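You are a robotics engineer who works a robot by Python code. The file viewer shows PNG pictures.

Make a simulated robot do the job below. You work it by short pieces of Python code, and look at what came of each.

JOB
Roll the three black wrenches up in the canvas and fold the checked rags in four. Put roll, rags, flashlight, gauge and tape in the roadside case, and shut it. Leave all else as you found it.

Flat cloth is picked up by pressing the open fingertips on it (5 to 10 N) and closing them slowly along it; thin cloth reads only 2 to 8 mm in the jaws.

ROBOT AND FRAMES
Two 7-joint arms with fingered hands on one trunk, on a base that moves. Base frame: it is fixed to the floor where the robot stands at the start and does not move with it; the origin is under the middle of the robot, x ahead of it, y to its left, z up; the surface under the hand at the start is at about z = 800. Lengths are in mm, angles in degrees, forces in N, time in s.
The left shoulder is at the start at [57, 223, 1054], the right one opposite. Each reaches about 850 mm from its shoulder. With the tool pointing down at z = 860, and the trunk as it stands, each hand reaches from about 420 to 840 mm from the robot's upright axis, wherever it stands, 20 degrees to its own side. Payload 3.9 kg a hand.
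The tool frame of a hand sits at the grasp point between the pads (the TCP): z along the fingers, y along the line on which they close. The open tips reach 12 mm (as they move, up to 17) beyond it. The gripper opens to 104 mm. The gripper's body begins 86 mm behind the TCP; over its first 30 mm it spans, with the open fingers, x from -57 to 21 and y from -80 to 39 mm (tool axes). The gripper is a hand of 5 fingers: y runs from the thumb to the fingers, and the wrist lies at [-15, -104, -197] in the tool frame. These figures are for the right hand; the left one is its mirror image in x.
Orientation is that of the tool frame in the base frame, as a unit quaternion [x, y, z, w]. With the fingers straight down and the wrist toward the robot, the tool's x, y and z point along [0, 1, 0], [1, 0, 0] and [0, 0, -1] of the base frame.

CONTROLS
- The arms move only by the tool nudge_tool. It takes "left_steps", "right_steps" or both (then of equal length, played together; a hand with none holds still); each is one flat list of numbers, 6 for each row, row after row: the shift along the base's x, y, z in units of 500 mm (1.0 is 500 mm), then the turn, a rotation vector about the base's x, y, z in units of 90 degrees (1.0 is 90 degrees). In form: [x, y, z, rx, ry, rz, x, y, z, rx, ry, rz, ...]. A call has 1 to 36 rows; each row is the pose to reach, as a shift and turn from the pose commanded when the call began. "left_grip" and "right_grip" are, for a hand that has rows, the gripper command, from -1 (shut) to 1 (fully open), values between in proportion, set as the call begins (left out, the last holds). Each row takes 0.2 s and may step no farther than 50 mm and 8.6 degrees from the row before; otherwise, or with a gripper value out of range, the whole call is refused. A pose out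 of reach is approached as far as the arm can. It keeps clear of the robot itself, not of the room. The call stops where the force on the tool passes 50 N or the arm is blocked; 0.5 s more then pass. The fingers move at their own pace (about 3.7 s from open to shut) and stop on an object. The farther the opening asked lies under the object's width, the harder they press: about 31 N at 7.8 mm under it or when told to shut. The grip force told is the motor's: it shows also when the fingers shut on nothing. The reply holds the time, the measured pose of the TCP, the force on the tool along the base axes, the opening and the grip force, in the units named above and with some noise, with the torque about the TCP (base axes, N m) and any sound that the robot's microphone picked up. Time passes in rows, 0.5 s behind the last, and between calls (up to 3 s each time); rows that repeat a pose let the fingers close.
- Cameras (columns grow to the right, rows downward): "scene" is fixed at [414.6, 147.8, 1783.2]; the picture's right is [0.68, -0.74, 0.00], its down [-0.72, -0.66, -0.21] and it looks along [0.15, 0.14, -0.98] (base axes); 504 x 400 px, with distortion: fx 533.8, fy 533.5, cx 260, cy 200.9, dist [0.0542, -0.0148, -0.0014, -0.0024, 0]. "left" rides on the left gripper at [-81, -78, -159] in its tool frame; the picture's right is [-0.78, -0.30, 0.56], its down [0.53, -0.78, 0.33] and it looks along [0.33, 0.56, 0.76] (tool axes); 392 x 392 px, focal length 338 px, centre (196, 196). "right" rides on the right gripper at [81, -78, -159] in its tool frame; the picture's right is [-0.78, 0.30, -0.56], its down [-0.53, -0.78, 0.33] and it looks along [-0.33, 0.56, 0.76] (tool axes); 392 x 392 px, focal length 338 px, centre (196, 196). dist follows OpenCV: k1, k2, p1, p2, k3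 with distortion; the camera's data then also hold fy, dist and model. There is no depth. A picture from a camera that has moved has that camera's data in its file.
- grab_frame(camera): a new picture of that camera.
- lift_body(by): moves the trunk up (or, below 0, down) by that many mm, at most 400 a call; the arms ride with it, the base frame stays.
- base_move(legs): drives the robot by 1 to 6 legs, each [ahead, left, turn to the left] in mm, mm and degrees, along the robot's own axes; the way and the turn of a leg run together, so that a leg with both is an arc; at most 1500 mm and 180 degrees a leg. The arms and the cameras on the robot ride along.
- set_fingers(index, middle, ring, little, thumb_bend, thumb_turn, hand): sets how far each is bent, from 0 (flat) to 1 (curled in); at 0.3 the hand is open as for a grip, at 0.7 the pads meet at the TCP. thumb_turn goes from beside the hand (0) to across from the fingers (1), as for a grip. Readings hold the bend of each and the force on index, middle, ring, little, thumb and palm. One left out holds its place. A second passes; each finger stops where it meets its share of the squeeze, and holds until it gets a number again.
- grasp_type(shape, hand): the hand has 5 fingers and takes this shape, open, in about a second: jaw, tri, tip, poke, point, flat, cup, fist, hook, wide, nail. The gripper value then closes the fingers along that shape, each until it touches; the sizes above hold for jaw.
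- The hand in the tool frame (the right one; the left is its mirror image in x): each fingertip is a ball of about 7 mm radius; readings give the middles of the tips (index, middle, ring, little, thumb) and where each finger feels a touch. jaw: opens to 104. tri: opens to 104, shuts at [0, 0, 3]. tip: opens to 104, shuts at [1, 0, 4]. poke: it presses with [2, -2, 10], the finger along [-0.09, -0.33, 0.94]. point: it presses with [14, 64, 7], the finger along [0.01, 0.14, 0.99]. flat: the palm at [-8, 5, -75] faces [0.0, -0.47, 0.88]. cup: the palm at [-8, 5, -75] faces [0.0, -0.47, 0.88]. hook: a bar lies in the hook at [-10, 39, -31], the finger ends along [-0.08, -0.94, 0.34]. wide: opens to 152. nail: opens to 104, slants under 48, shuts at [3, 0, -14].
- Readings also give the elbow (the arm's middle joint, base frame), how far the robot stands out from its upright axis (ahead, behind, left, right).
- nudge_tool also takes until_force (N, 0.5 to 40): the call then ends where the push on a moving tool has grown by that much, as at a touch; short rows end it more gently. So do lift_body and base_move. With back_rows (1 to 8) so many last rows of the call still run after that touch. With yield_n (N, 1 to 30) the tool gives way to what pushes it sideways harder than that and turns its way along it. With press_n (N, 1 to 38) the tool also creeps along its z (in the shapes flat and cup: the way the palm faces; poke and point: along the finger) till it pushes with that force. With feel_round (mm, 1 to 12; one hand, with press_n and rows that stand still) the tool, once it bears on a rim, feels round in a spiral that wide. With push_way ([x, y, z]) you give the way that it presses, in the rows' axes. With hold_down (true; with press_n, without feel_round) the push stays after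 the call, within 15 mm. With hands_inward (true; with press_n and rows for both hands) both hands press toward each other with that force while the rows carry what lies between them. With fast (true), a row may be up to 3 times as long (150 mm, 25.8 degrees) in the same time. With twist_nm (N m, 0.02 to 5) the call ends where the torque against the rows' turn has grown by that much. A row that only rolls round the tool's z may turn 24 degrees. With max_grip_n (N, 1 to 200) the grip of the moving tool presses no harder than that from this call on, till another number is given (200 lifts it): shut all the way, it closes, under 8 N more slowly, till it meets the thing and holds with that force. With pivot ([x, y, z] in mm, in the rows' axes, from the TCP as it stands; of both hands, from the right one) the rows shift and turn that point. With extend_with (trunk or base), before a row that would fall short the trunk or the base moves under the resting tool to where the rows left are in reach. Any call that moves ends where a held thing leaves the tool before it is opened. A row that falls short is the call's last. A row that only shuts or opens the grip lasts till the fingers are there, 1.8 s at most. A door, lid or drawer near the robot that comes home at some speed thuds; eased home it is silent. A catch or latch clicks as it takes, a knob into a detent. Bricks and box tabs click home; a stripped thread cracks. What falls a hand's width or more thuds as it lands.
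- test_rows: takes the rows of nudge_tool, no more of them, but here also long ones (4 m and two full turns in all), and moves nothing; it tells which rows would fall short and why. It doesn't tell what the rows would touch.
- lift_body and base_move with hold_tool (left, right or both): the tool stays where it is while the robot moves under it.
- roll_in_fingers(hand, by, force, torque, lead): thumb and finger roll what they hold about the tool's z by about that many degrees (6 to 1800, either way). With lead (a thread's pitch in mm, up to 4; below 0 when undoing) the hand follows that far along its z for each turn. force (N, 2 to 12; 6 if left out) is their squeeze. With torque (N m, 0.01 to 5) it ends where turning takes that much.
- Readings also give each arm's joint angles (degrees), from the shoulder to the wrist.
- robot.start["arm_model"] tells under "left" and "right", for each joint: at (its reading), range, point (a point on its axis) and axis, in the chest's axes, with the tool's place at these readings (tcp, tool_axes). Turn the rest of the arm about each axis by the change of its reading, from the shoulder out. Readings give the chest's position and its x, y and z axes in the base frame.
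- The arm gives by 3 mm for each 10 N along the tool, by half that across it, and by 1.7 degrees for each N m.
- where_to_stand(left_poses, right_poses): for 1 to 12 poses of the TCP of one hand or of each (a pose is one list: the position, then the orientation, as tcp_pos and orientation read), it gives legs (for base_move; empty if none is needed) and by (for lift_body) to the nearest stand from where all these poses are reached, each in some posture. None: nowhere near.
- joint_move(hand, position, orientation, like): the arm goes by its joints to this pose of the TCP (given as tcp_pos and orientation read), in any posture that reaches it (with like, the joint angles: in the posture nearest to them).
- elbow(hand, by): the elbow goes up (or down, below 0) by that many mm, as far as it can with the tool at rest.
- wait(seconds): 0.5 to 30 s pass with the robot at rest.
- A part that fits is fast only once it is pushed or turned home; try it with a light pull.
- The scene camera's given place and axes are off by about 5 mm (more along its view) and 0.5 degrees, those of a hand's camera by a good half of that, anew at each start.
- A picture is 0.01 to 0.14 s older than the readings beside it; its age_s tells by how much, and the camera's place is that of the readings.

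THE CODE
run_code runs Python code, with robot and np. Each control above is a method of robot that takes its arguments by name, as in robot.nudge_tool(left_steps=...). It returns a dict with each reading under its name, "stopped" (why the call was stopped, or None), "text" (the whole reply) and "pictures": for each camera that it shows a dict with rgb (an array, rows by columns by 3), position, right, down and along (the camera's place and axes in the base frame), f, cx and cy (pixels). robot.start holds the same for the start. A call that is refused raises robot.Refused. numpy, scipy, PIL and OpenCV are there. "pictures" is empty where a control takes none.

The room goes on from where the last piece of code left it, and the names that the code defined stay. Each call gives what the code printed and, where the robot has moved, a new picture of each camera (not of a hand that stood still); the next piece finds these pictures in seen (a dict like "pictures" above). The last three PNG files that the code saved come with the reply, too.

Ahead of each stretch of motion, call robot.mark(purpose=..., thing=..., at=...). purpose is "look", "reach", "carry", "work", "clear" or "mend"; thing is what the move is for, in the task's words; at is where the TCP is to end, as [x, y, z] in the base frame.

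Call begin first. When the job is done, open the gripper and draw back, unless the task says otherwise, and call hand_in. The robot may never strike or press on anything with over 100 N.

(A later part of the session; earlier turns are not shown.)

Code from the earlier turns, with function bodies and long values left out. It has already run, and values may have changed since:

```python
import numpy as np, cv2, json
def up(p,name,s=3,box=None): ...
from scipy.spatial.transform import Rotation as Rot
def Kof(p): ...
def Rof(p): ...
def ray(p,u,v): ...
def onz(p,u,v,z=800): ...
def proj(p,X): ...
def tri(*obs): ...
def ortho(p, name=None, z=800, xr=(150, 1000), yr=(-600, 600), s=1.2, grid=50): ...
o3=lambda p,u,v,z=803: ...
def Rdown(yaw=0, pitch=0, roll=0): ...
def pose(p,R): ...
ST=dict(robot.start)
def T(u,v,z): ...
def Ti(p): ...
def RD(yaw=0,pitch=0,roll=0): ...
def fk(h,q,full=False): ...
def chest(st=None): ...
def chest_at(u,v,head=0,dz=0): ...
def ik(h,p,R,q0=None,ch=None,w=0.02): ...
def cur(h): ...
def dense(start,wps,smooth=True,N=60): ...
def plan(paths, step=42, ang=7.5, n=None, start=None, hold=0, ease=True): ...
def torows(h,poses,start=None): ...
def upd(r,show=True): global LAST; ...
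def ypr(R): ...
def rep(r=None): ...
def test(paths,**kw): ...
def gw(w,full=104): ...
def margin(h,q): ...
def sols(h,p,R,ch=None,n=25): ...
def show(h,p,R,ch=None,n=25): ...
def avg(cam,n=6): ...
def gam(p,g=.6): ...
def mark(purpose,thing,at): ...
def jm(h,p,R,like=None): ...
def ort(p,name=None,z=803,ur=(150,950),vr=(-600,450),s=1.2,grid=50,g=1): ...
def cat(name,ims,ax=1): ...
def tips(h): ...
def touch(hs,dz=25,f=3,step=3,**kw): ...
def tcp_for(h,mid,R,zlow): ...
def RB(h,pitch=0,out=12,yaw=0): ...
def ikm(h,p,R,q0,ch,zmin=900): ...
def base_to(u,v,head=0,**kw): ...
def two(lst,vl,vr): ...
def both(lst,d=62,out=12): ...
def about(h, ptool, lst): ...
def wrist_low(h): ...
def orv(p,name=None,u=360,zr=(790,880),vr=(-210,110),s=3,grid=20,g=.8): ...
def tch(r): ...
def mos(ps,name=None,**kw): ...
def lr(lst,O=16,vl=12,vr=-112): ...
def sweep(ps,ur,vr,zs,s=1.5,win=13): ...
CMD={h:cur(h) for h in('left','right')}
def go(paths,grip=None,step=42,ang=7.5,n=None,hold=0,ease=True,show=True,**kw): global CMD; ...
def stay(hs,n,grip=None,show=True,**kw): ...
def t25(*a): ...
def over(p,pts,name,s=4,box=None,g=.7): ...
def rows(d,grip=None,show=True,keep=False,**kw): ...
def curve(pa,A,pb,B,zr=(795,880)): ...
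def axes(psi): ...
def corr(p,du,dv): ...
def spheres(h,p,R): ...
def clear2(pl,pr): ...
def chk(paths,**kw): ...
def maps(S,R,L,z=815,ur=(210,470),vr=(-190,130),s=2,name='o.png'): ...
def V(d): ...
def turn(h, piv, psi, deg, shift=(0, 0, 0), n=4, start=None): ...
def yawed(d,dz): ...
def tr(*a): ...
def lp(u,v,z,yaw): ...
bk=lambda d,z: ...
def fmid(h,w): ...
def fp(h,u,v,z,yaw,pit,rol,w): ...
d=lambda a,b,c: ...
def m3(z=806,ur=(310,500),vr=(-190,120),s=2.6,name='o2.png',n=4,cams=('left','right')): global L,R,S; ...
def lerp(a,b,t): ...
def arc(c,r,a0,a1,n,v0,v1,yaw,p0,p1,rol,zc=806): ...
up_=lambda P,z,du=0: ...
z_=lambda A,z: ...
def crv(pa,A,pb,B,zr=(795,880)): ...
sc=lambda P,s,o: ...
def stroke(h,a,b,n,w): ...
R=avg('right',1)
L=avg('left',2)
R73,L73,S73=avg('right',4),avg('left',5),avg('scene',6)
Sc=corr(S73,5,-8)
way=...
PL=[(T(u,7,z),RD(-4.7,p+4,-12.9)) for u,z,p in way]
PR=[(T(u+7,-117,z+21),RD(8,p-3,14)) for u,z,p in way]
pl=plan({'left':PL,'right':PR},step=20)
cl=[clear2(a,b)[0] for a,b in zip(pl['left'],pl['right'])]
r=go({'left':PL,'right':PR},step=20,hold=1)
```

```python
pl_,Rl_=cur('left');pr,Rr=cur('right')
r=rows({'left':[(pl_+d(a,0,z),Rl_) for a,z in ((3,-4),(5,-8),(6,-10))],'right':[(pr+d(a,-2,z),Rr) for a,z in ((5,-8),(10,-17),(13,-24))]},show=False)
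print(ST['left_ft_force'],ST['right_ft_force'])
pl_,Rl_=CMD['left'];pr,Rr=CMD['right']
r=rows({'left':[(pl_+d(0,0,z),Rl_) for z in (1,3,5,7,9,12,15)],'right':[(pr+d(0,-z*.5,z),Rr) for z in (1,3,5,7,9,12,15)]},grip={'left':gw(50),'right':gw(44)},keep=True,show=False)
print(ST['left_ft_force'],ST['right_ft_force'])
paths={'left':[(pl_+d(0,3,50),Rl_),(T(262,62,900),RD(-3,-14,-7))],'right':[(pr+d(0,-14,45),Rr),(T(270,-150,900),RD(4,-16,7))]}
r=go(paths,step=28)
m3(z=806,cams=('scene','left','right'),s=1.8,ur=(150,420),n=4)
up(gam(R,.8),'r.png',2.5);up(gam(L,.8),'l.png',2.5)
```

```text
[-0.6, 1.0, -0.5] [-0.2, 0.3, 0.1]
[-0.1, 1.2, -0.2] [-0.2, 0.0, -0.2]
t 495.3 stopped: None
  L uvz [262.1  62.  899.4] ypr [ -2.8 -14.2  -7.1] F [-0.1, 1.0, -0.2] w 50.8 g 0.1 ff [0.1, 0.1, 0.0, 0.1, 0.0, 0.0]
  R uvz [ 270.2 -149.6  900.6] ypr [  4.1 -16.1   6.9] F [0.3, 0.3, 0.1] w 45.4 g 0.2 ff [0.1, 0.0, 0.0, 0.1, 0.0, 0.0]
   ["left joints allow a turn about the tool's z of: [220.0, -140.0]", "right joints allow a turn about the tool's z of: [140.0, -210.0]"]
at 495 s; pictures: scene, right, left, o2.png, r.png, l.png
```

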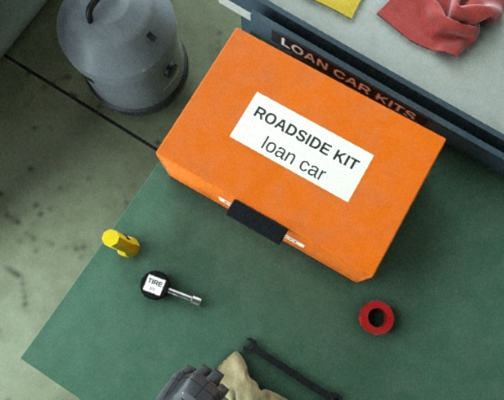

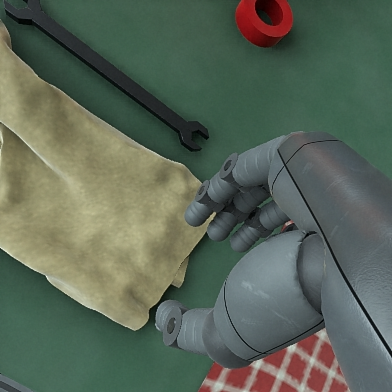

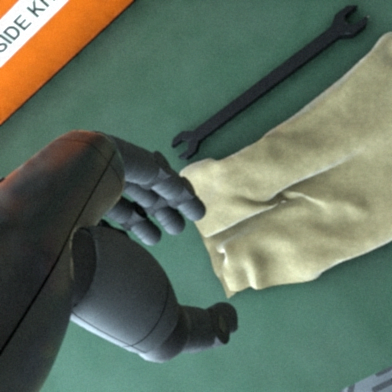

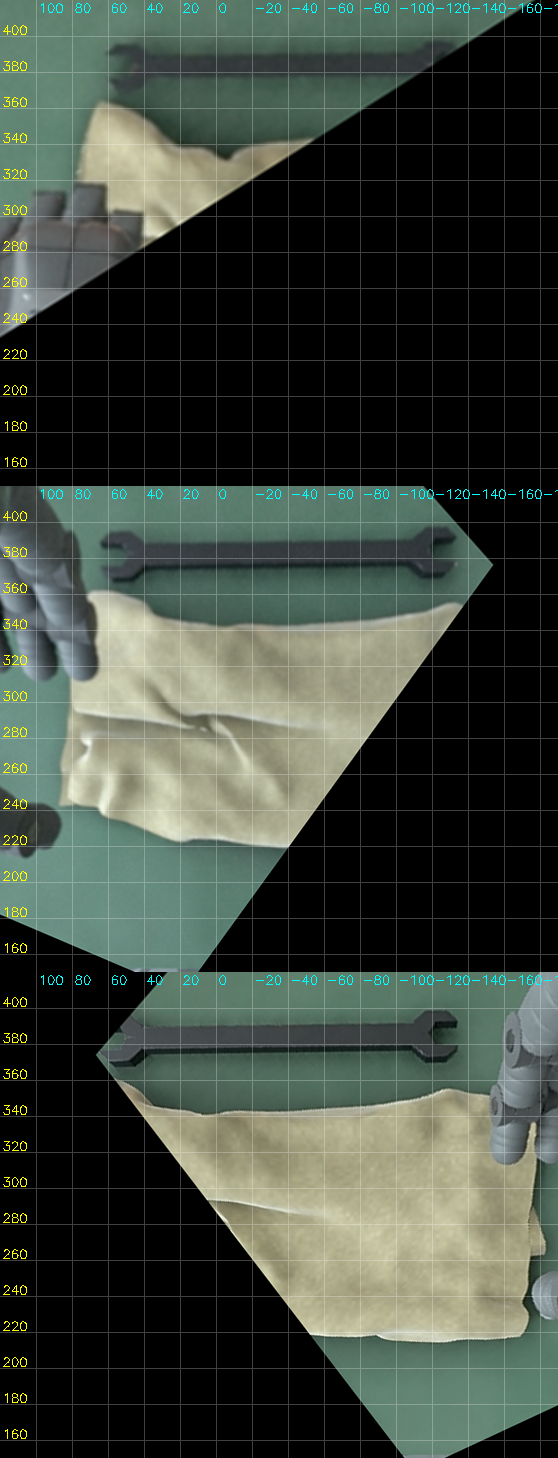

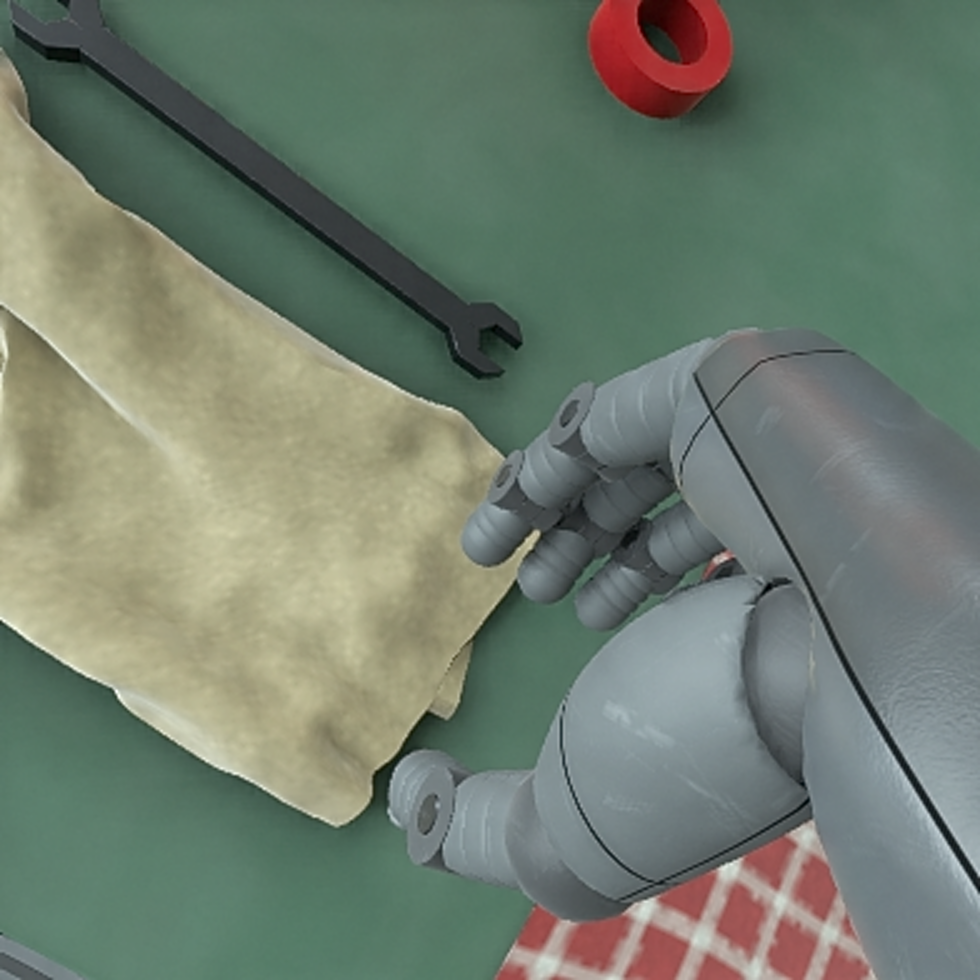

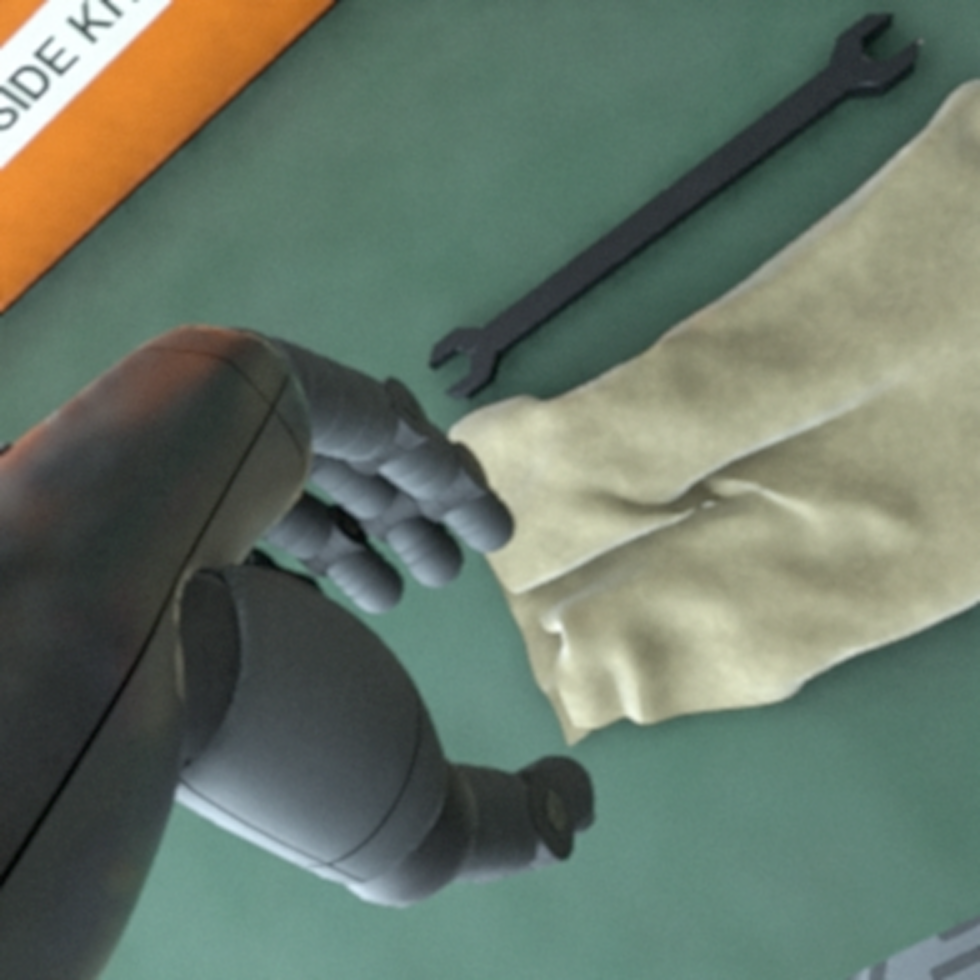

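```python
W=45
a=(362,-36,0,1,-19,4,W)
P1=[fp('right',350,-60,860,2,-18,5,W),fp('right',362,-36,832,1,-19,4,W),fp('right',363,-36,808.6,1,-19,4,W)]
P2=[fp('right',400,-36,808.4,1,-19,4,W),fp('right',486,-34,808.4,1,-15,4,W)]
pl_,Rl_=cur('left')
PLp=[(T(235,100,880),RD(-5,-12,-8))]
chk({'right':P1+P2,'left':PLp},step=25)
```

```text
Traceback (most recent call last):
  File "code204", line 8, in <module>
    chk({'right':P1+P2,'left':PLp},step=25)
    ~~~^^^^^^^^^^^^^^^^^^^^^^^^^^^^^^^^^^^^
  File "code109", line 12, in chk
    pl=plan(paths,**kw);n=len(list(pl.values())[0])
  File "code4", line 46, in plan
    d=np.max([D[h][2] for h in D],0);tt=np.r_[0,np.cumsum(d)];s=np.linspace(0,tt[-1],600)
ValueError: setting an array element with a sequence. The requested array has an inhomogeneous shape after 1 dimensions. The detected shape was (2,) + inhomogeneous part.
at 495 s; pictures: none, as the robot has not moved
```

```python
PLp=[(T(250,125,895),RD(-5,-12,-9)),(T(245,150,890),RD(-5,-10,-9)),(T(245,150,888),RD(-5,-10,-9))]
chk({'right':P1,'left':PLp},step=25)
print([clear2(PLp[-1],p) for p in P2])
```

```text
cam/body clearance [(42, 176), (39, 168), (40, 163), (46, 158), (56, 152), (69, 150), (84, 150), (88, 149), (87, 149)]
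9 rows: every row is in reach
[(97, 158), (134, 192)]
at 495 s; pictures: scene
```

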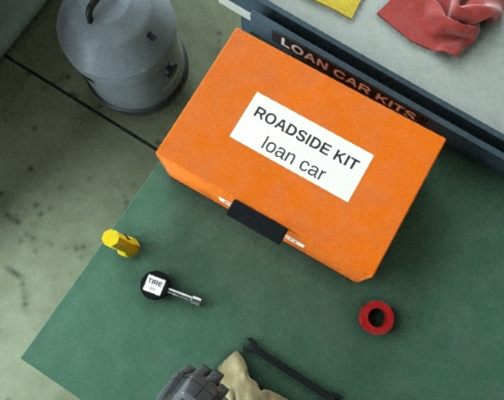

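```python
mark('mend','wrench',fp('right',480,-34,808.4,1,-15,4,W)[0])
r=go({'right':P1,'left':PLp},step=28,show=False)
print(tips('right').round(1).tolist(),ST['right_ft_force'])
t_=tips('right');dz=808.3-t_[1,2]
P2=[fp('right',400,-36,808.6+dz,1,-19,4,W),fp('right',479,-35,808.6+dz,1,-15,4,W)]
r=go({'right':P2},step=14)
print(tips('right').round(1).tolist())
m3(z=805,cams=('scene','left','right'),s=1.5,ur=(190,560),n=3)
```

```text
[[362.2, -18.7, 810.3], [362.2, -36.0, 809.7], [363.3, -52.7, 811.0], [370.0, -68.4, 821.0], [307.0, -27.2, 831.0]] [0.1, -0.1, 1.1]
t 500.4 stopped: None
  L uvz [244.9 149.8 888.3] ypr [-5.  -9.9 -9. ] F [-0.2, 0.8, 0.0] w 50.8 g 0.0 ff [0.1, 0.0, 0.1, 0.1, 0.0, 0.0]
  R uvz [451.9 -25.3 821.1] ypr [  1.3 -14.8   4.3] F [-0.6, 0.0, 3.1] w 45.1 g 0.1 ff [0.1, 2.8, 0.0, 0.0, 0.0, 0.0]
   ["right joints allow a turn about the tool's z of: [60.0, -80.0]"]
[[478.8, -17.8, 810.1], [480.9, -36.3, 807.2], [479.9, -51.8, 810.5], [485.9, -67.6, 820.7], [422.2, -26.7, 826.4]]
at 500 s; pictures: scene, right, left, o2.png
```

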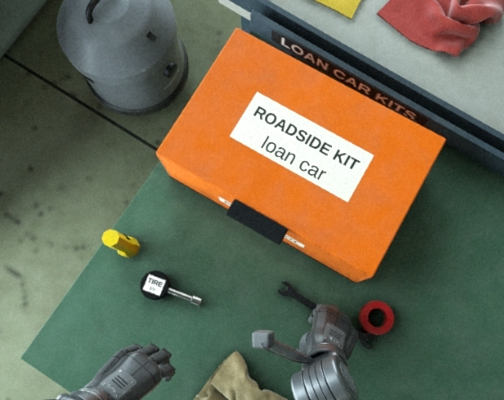

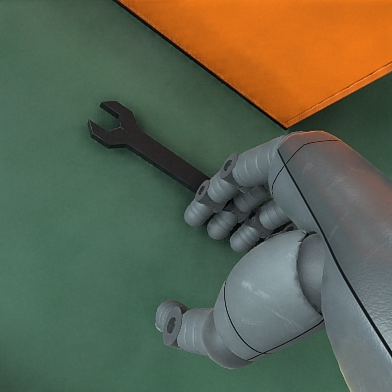

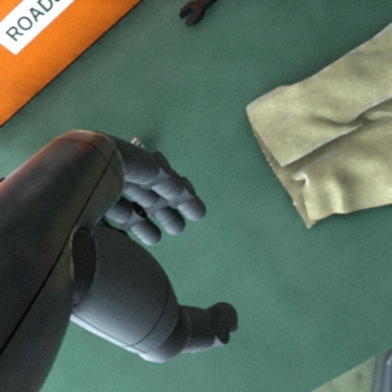

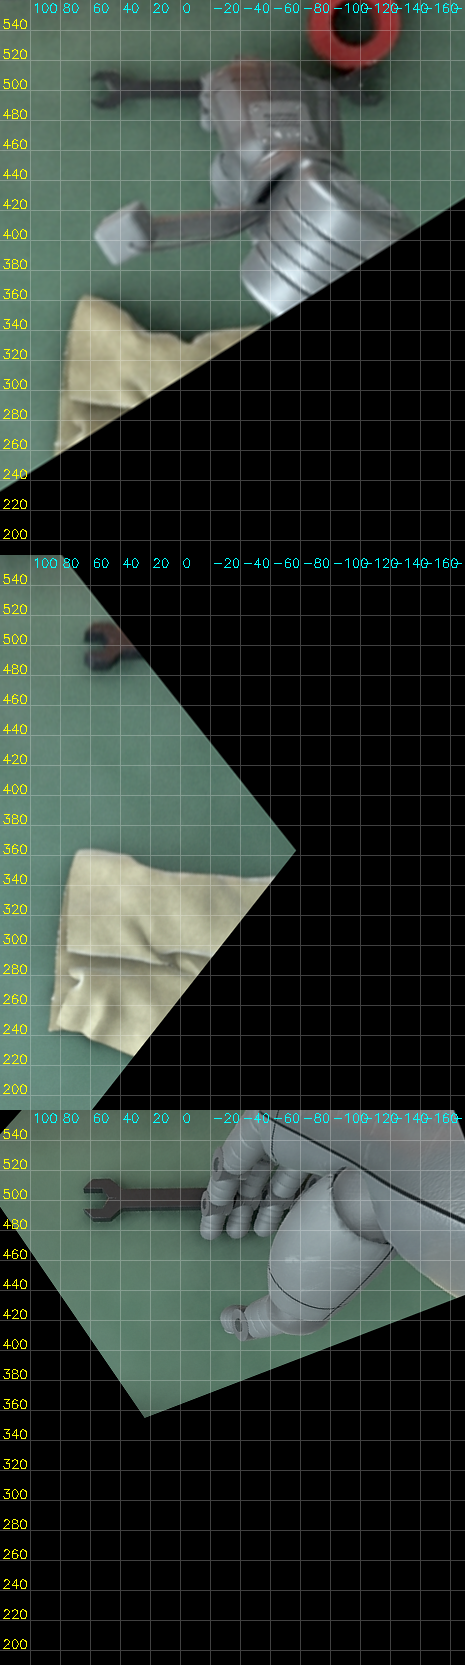

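```python
def tp(h,u,v,z,yaw,pit,rol,w):
    R_=RD(yaw,pit,rol);return (T(u,v,z)-R_.apply(np.array([0,-(8+52*w/104),2.6])),R_)
W=26
pr,Rr=cur('right');pl_,Rl_=cur('left')
PR=[(pr+d(-10,0,22),Rr),(T(330,-110,885),RD(3,-4,7)),tp('right',226,-151,860,3,10,7,W),tp('right',223,-151,828,3,13,7,W)]
PL=[(pl_+d(0,-4,0),Rl_),(T(248,105,884),RD(-6,-4,-8)),tp('left',234,34,858,-8,10,-7,W),tp('left',232,30,828,-8,13,-7,W)]
chk({'left':PL,'right':PR},step=36)
```

```text
cam/body clearance [(129, 183), (123, 174), (126, 176), (108, 182), (94, 189), (76, 189), (54, 179), (33, 162), (22, 153), (22, 153)]
10 rows: right hand would fall short: row 9, 10 (row 9: joint 4 at its end (1 is at the shoulder); short by 10.0 mm and 2.0 degrees; the last pose is in reach with the trunk moved by 50.0 mm; with extend_with the robot looks for a place from which the rows are in reach)
at 500 s; pictures: scene
```

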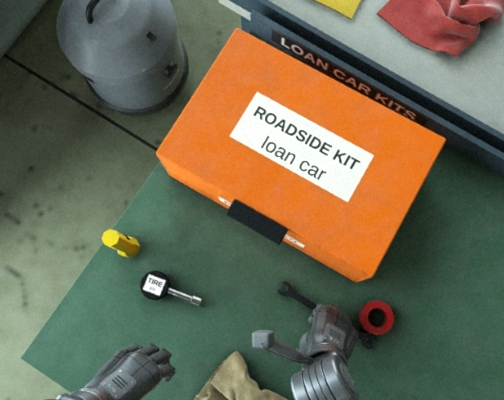

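```python
mark('mend','canvas',PR[-1][0])
r=go({'right':[(pr+d(-10,0,22),Rr),(T(400,-80,880),RD(2,-8,6))]},grip={'right':gw(W)},step=36,show=False)
r=base_to(-212,-51)
pr,Rr=cur('right');pl_,Rl_=cur('left');print(Ti(pr),Ti(pl_))
PR=[(T(290,-130,885),RD(3,0,7)),tp('right',226,-151,860,3,10,7,W),tp('right',223,-151,828,3,13,7,W)]
PL=[(T(230,100,884),RD(-6,-2,-8)),tp('left',234,34,858,-8,10,-7,W),tp('left',232,30,828,-8,13,-7,W)]
chk({'left':PL,'right':PR},step=36)
```

```text
t 503.0 stopped: None
  L uvz [193.7 149.9 888.1] ypr [-5.  -9.9 -8.9] F [-0.2, 0.6, 0.0] w 50.8 g 0.1 ff [0.0, 0.1, 0.0, 0.1, 0.0, 0.0]
  R uvz [348.3 -79.8 878.3] ypr [ 1.6 -8.3  6.1] F [0.0, -0.2, 0.5] w 26.9 g 0.0 ff [0.0, 0.0, 0.0, 0.0, 0.0, 0.0]
base [-206.3  -49.9] -0.3
[348.3 -79.8 878.3] [193.7 149.9 888.1]
cam/body clearance [(129, 216), (106, 213), (81, 204), (55, 184), (32, 162), (22, 153), (22, 153)]
7 rows: every row is in reach
at 503 s; pictures: scene, right, left
```

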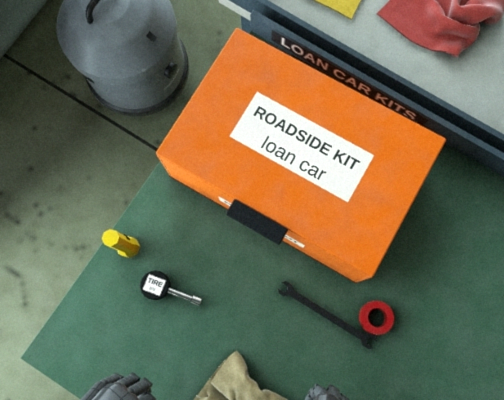

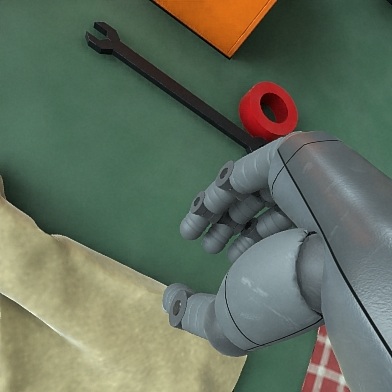

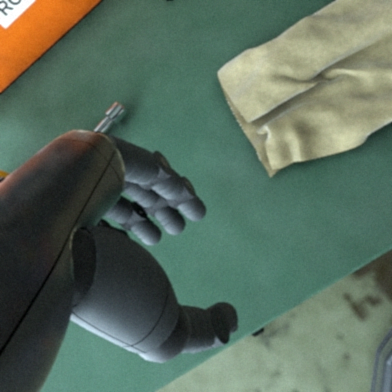

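```python
m3(z=805,cams=('scene','right','left'),s=1.6,ur=(200,580),n=2,name='o3.png')
r=go({'left':PL,'right':PR},grip={'left':gw(W),'right':gw(W)},step=36)
print(tips('left').round(1).tolist(),tips('right').round(1).tolist())
m3(z=806,cams=('left','right'),s=2.4,ur=(180,380),n=3)
```

```text
t 505.5 stopped: None
  L uvz [251.5  28.6 835.2] ypr [-8.3 12.8 -7. ] F [-0.6, 1.0, -0.2] w 25.6 g 0.0 ff [0.0, 0.1, 0.0, 0.1, 0.1, 0.0]
  R uvz [ 242.8 -152.3  835.5] ypr [ 3.  13.3  7. ] F [0.0, -0.2, 0.3] w 26.9 g 0.2 ff [0.1, 0.1, 0.1, 0.1, 0.1, 0.0]
   ["left joints allow a turn about the tool's z of: [360.0, -80.0]", "right joints allow a turn about the tool's z of: [80.0, -60.0]"]
[[270.9, 19.8, 836.9], [273.1, 36.2, 834.4], [275.6, 53.3, 836.5], [276.5, 70.0, 846.6], [231.5, 30.7, 826.9]] [[262.5, -145.8, 836.6], [263.4, -162.6, 834.7], [264.5, -179.9, 835.8], [264.1, -195.8, 846.9], [223.0, -152.4, 827.6]]
at 506 s; pictures: scene, right, left, o3.png, o2.png
```

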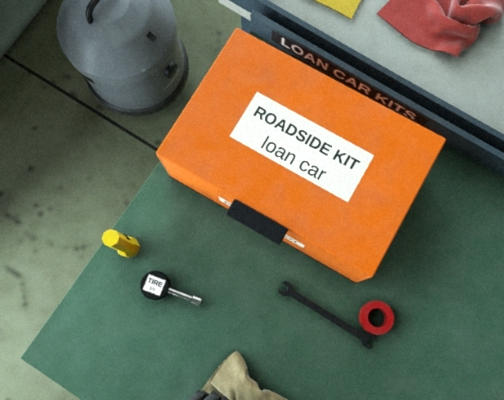

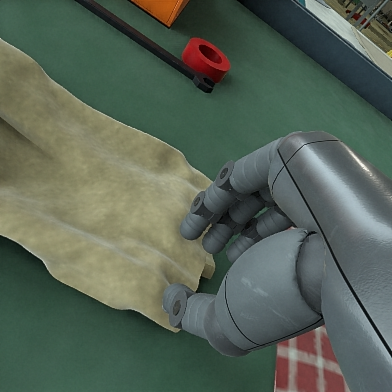

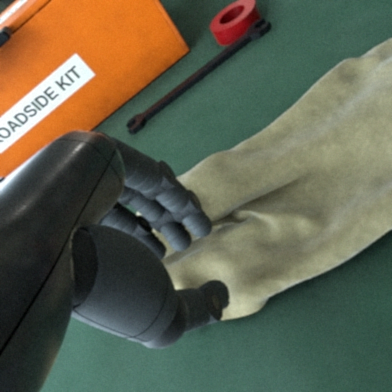

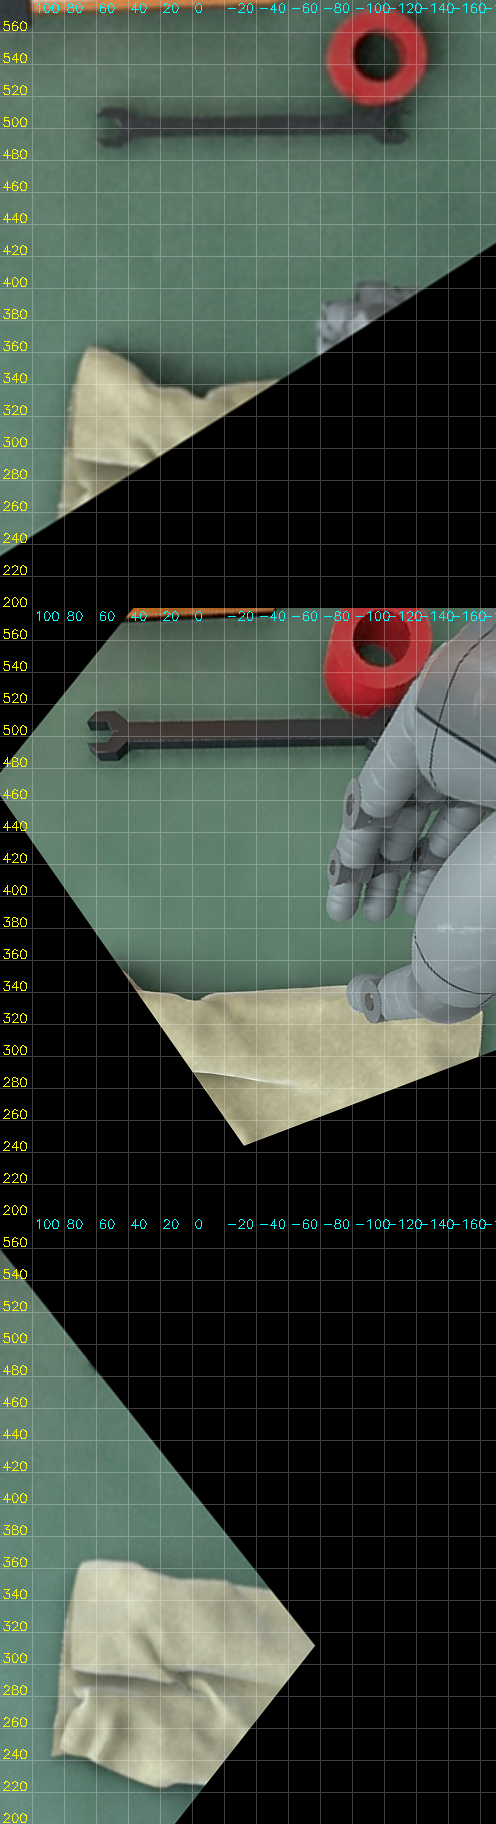

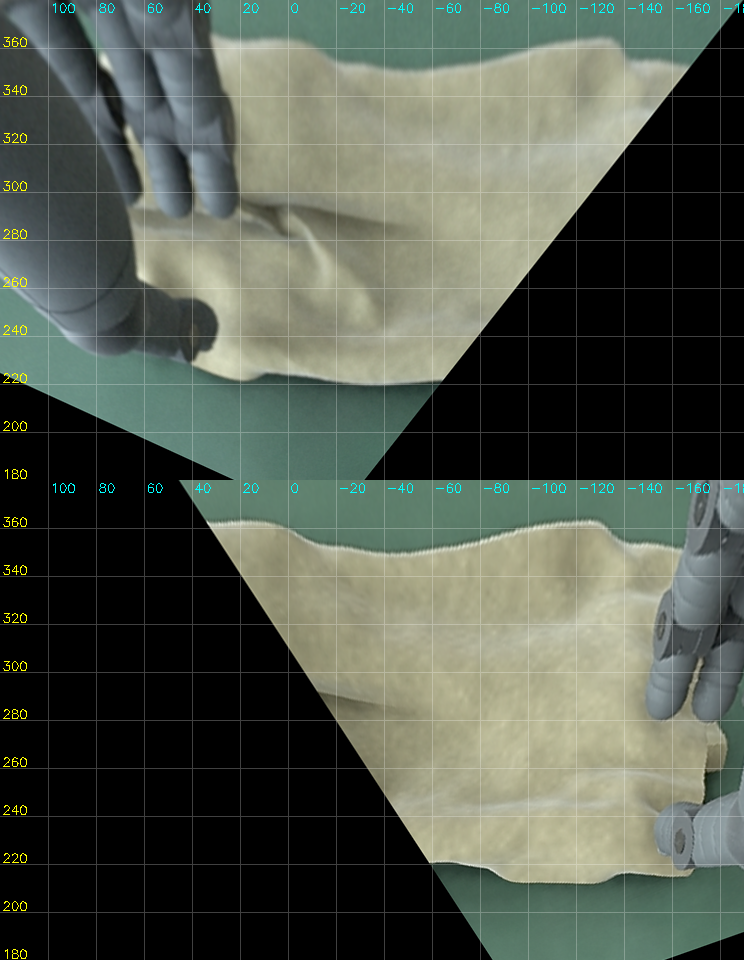

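```python
pl_,Rl_=cur('left');pr,Rr=cur('right')
r=rows({'left':[(pl_+d(0,-2,z),Rl_) for z in (-8,-14,-18,-19.3,-19.3)],'right':[(pr+d(0,2,z),Rr) for z in (-8,-15,-19,-20,-20)]},show=False)
print(tips('left')[4].round(1),tips('right')[4].round(1),ST['left_ft_force'],ST['right_ft_force'])
pl_,Rl_=CMD['left'];pr,Rr=CMD['right']
k=np.linspace(0,1,6)[1:]
r=rows({'left':[(pl_+d(-32*t,3*t,0),Rl_) for t in k],'right':[(pr+d(-22*t,-3*t,0),Rr) for t in k]},keep=True)
print(tips('left').round(1).tolist(),tips('right').round(1).tolist())
m3(z=805,cams=('left','right'),s=2.4,ur=(170,380),n=3)
up(gam(R,.8),'r.png',2.5);up(gam(L,.8),'l.png',2.5)
```

```text
[232.4  27.7 809.2] [ 224.2 -149.5  809.4] [-1.3, 1.1, 3.0] [-0.8, -0.4, 4.4]
t 508.4 stopped: None
  L uvz [219.9  29.7 817.5] ypr [-8.2 12.9 -7.1] F [0.1, 1.4, 2.5] w 26.7 g 0.0 ff [0.0, 0.0, 0.0, 0.1, 0.0, 0.2]
  R uvz [ 221.6 -152.5  817.3] ypr [ 3.  13.2  7.1] F [0.8, 0.3, 5.0] w 26.0 g 0.0 ff [0.0, 0.0, 0.0, 0.0, 0.0, 0.0]
   ["left joints allow a turn about the tool's z of: [360.0, -80.0]", "right joints allow a turn about the tool's z of: [70.0, -70.0]"]
[[239.4, 20.9, 819.2], [241.5, 37.3, 816.7], [244.0, 54.5, 818.8], [244.8, 71.2, 828.9], [199.0, 31.7, 809.7]] [[241.3, -146.0, 818.4], [242.3, -162.8, 816.5], [243.4, -180.1, 817.5], [243.0, -196.1, 828.6], [203.4, -152.3, 809.9]]
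at 508 s; pictures: scene, right, left, o2.png, r.png, l.png
```

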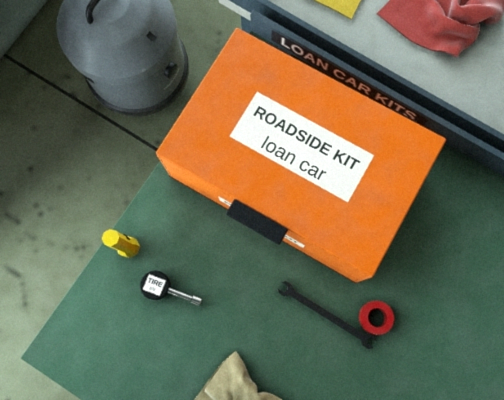

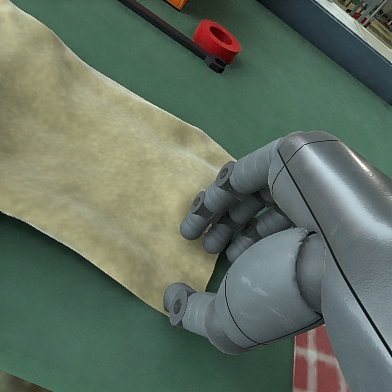

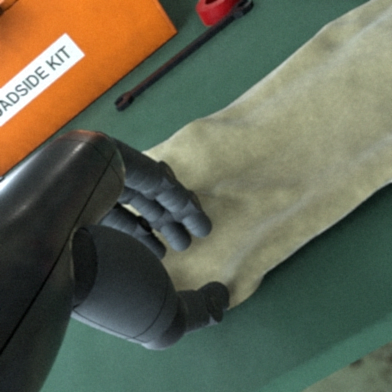

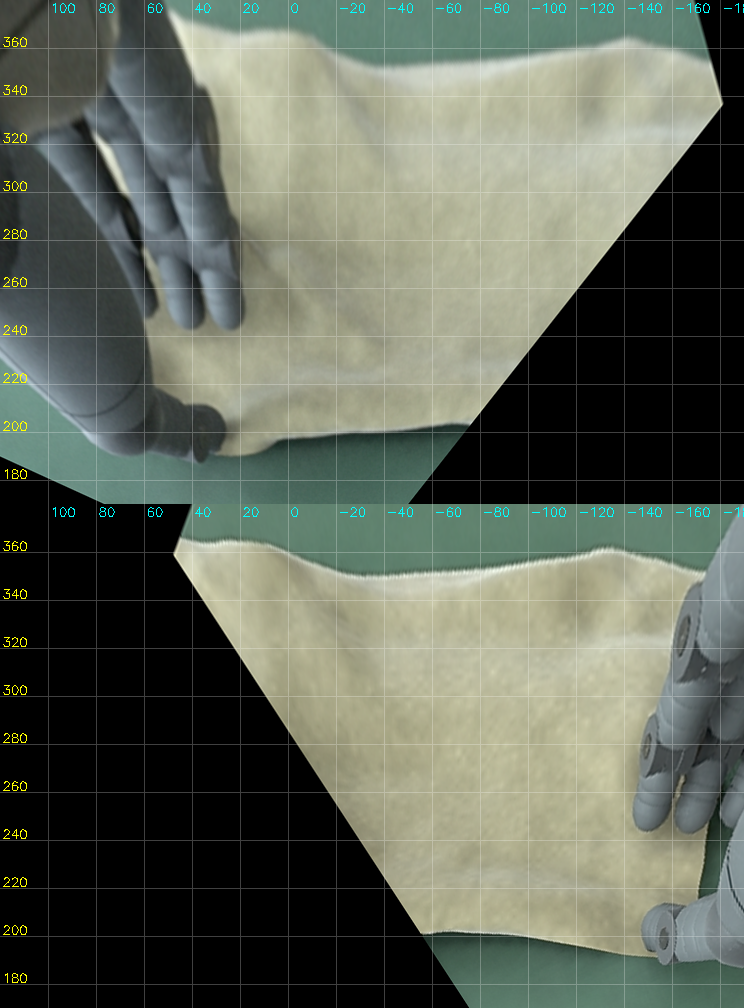

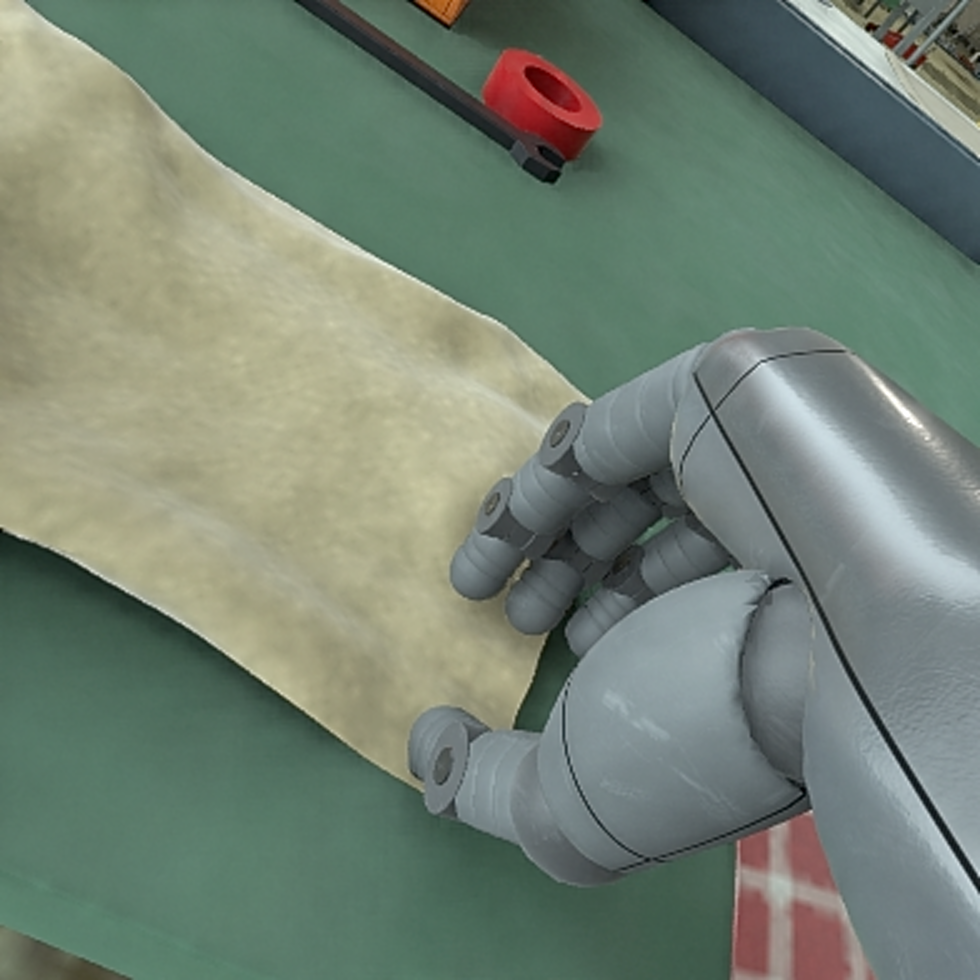

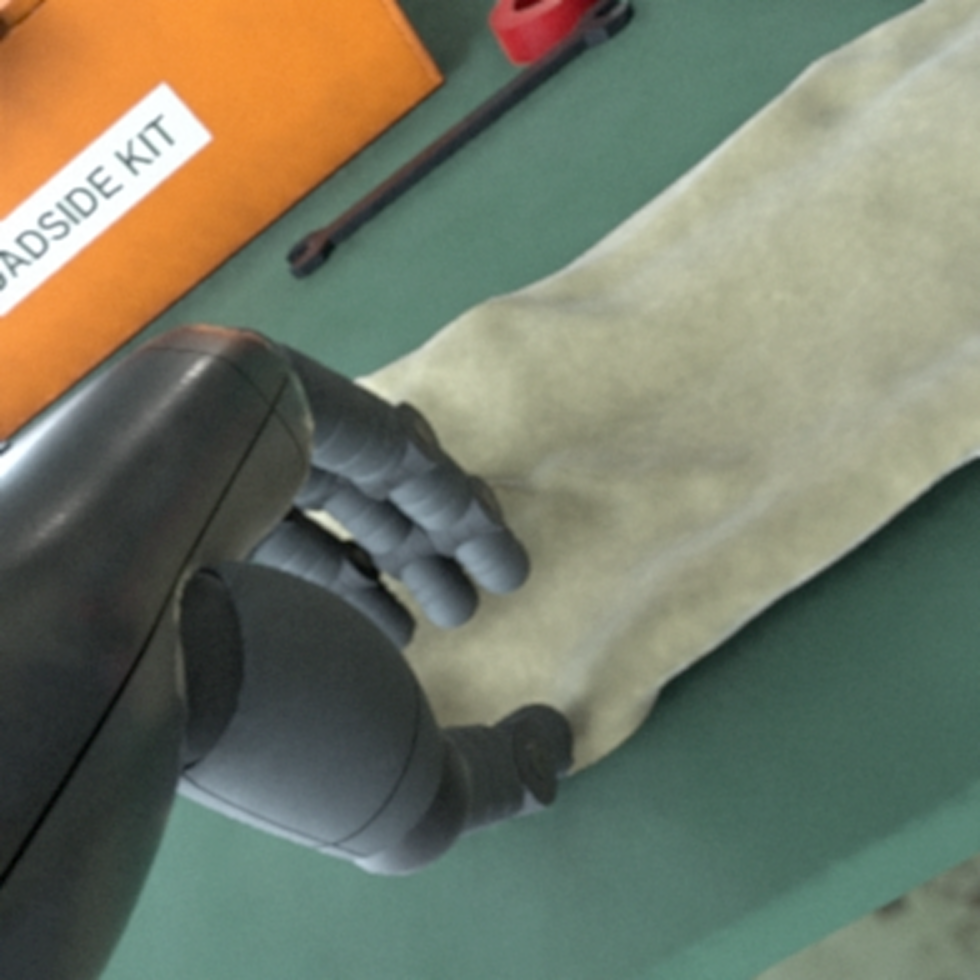

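```python
pl_,Rl_=CMD['left'];pr,Rr=CMD['right']
def about(P,piv,R1,t,dz=0):
    Q=Rot.from_rotvec((R1*P[1].inv()).as_rotvec()*t);return (piv+Q.apply(P[0]-piv)+[0,0,dz*t],Q*P[1])
tL=T(*tips('left')[4]);tR=T(*tips('right')[4])
Ls=[about(CMD['left'],tL,RD(-7,0,-6),t,.8) for t in (.33,.66,1)];Rs=[about(CMD['right'],tR,RD(3,0,6),t,.8) for t in (.33,.66,1)]
Ls=[(p+d(-3,0,0),q) for p,q in Ls];Rs=[(p+d(0,4*(i+1)/3,0),q) for i,(p,q) in enumerate(Rs)]
print([clear2(a,b) for a,b in zip(Ls,Rs)])
r=rows({'left':Ls,'right':Rs},keep=True,show=False)
r=stay(['left','right'],2,None,press_n=7,show=False)
print(tips('left').round(1).tolist(),tips('right').round(1).tolist(),ST['left_ft_force'],ST['right_ft_force'])
r=stay(['left','right'],7,-1,press_n=7,max_grip_n=200)
R=avg('right',1);L=avg('left',1)
up(gam(R,.8),'r.png',2.5);up(gam(L,.8),'l.png',2.5)
```

```text
[(22, 153), (18, 151), (13, 148)]
[[236.4, 19.9, 809.5], [237.8, 37.2, 808.2], [241.0, 53.4, 809.7], [244.1, 69.7, 820.1], [196.6, 30.7, 808.4]] [[240.4, -140.5, 808.9], [241.2, -156.6, 807.8], [243.6, -174.7, 808.8], [246.1, -189.0, 820.7], [200.5, -148.1, 809.1]] [-0.6, 0.4, 5.4] [-0.8, -1.4, 9.3]
t 513.7 stopped: None
  L uvz [217.3  28.9 812.3] ypr [-6.7  0.4 -5.8] F [-1.5, 2.8, 5.7] w 0.0 g 31.3 ff [0.1, 0.1, 0.1, 0.0, 0.0, 0.0]
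  R uvz [ 222.1 -147.1  813.4] ypr [3.1 0.1 6. ] F [-0.8, 0.0, 6.9] w 0.0 g 30.6 ff [0.0, 0.0, 0.0, 0.0, 0.1, 0.0]
   ["left joints allow a turn about the tool's z of: [50.0, -90.0]", "right joints allow a turn about the tool's z of: [90.0, -50.0]"]
at 514 s; pictures: scene, right, left, r.png, l.png
```

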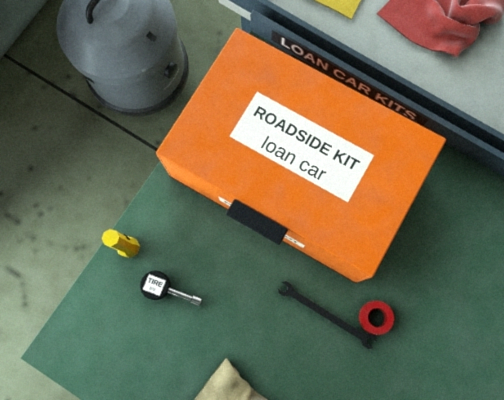

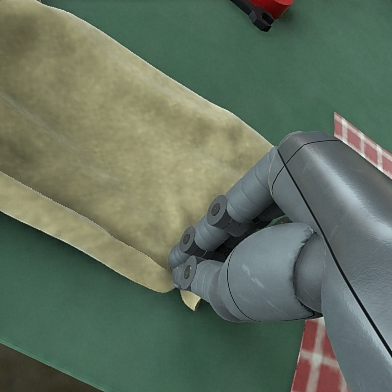

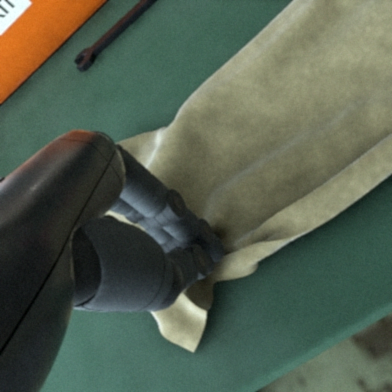

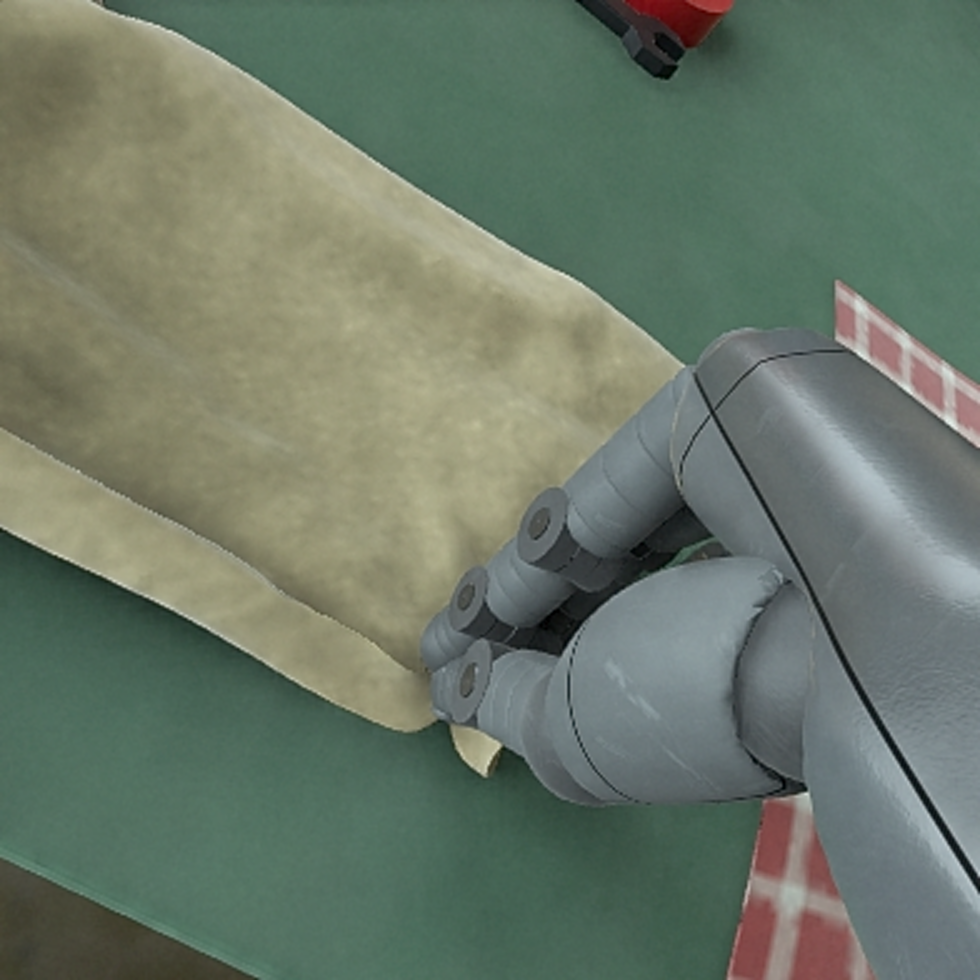

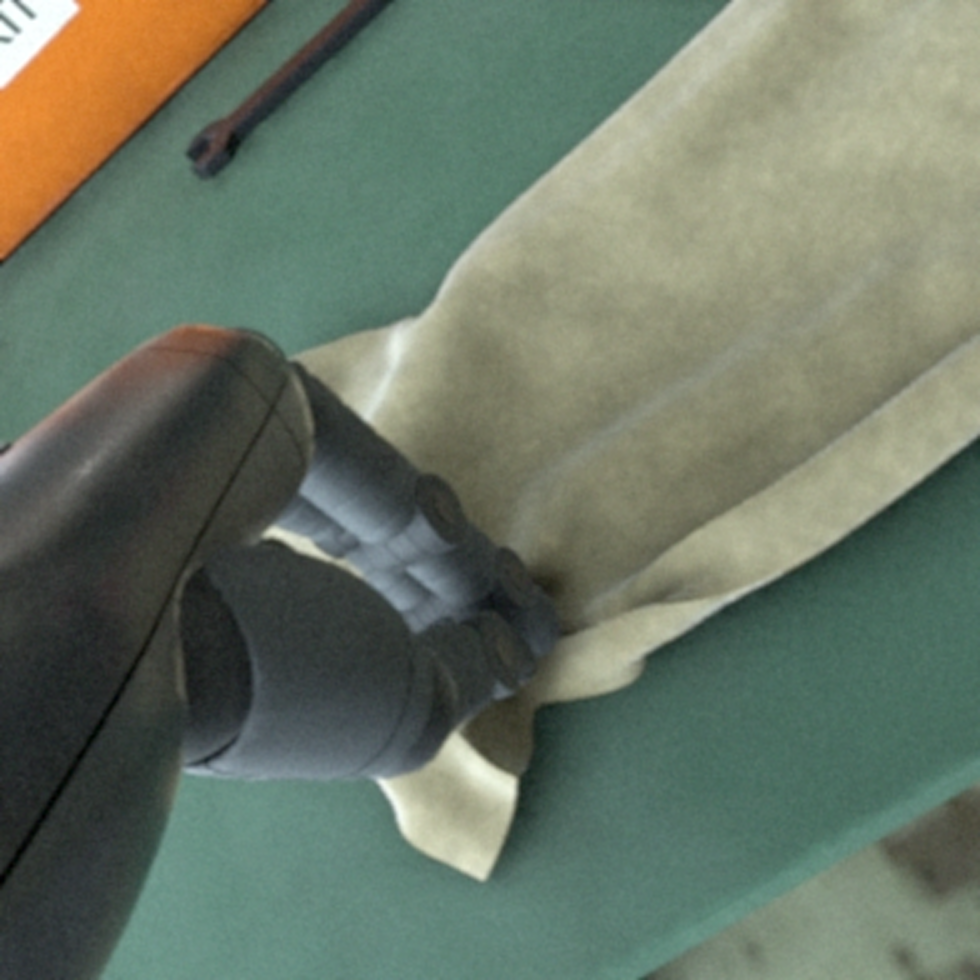

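```python
Ls=arc(338,(120,118),176,75,10,29,32,-5,0,-12,-7)
Rs=arc(345,(122,120),176,75,10,-147,-148,3,0,-12,7)
print([clear2(a,b) for a,b in zip(Ls,Rs)])
CMD['left']=cur('left');CMD['right']=cur('right')
r=rows({'left':Ls+Ls[-1:],'right':Rs+Rs[-1:]},keep=True)
R=avg('right',2);L=avg('left',2);S=avg('scene',2)
up(gam(R,.8),'r.png',2.5);up(gam(L,.8),'l.png',2.5);up(gam(S,.7),'s.png',4,(170,270,400,400))
```

```text
[(14, 148), (14, 149), (14, 149), (15, 149), (15, 149), (15, 149), (16, 149), (16, 149), (16, 150), (16, 150)]
t 516.4 stopped: None
  L uvz [368.3  31.8 917.6] ypr [ -4.9 -12.2  -7.3] F [0.0, 0.9, -0.3] w 0.0 g 2.8 ff [0.0, 0.1, 0.1, 0.1, 0.0, 0.1]
  R uvz [ 374.7 -148.3  918.2] ypr [  3.1 -12.2   6.9] F [-0.3, 0.0, 0.2] w 0.0 g 31.2 ff [0.1, 0.1, 0.1, 0.1, 0.0, 0.0]
   ["left joints allow a turn about the tool's z of: [110.0, -110.0]", "right joints allow a turn about the tool's z of: [100.0, -110.0]"]
at 516 s; pictures: scene, right, left, r.png, l.png, s.png
```

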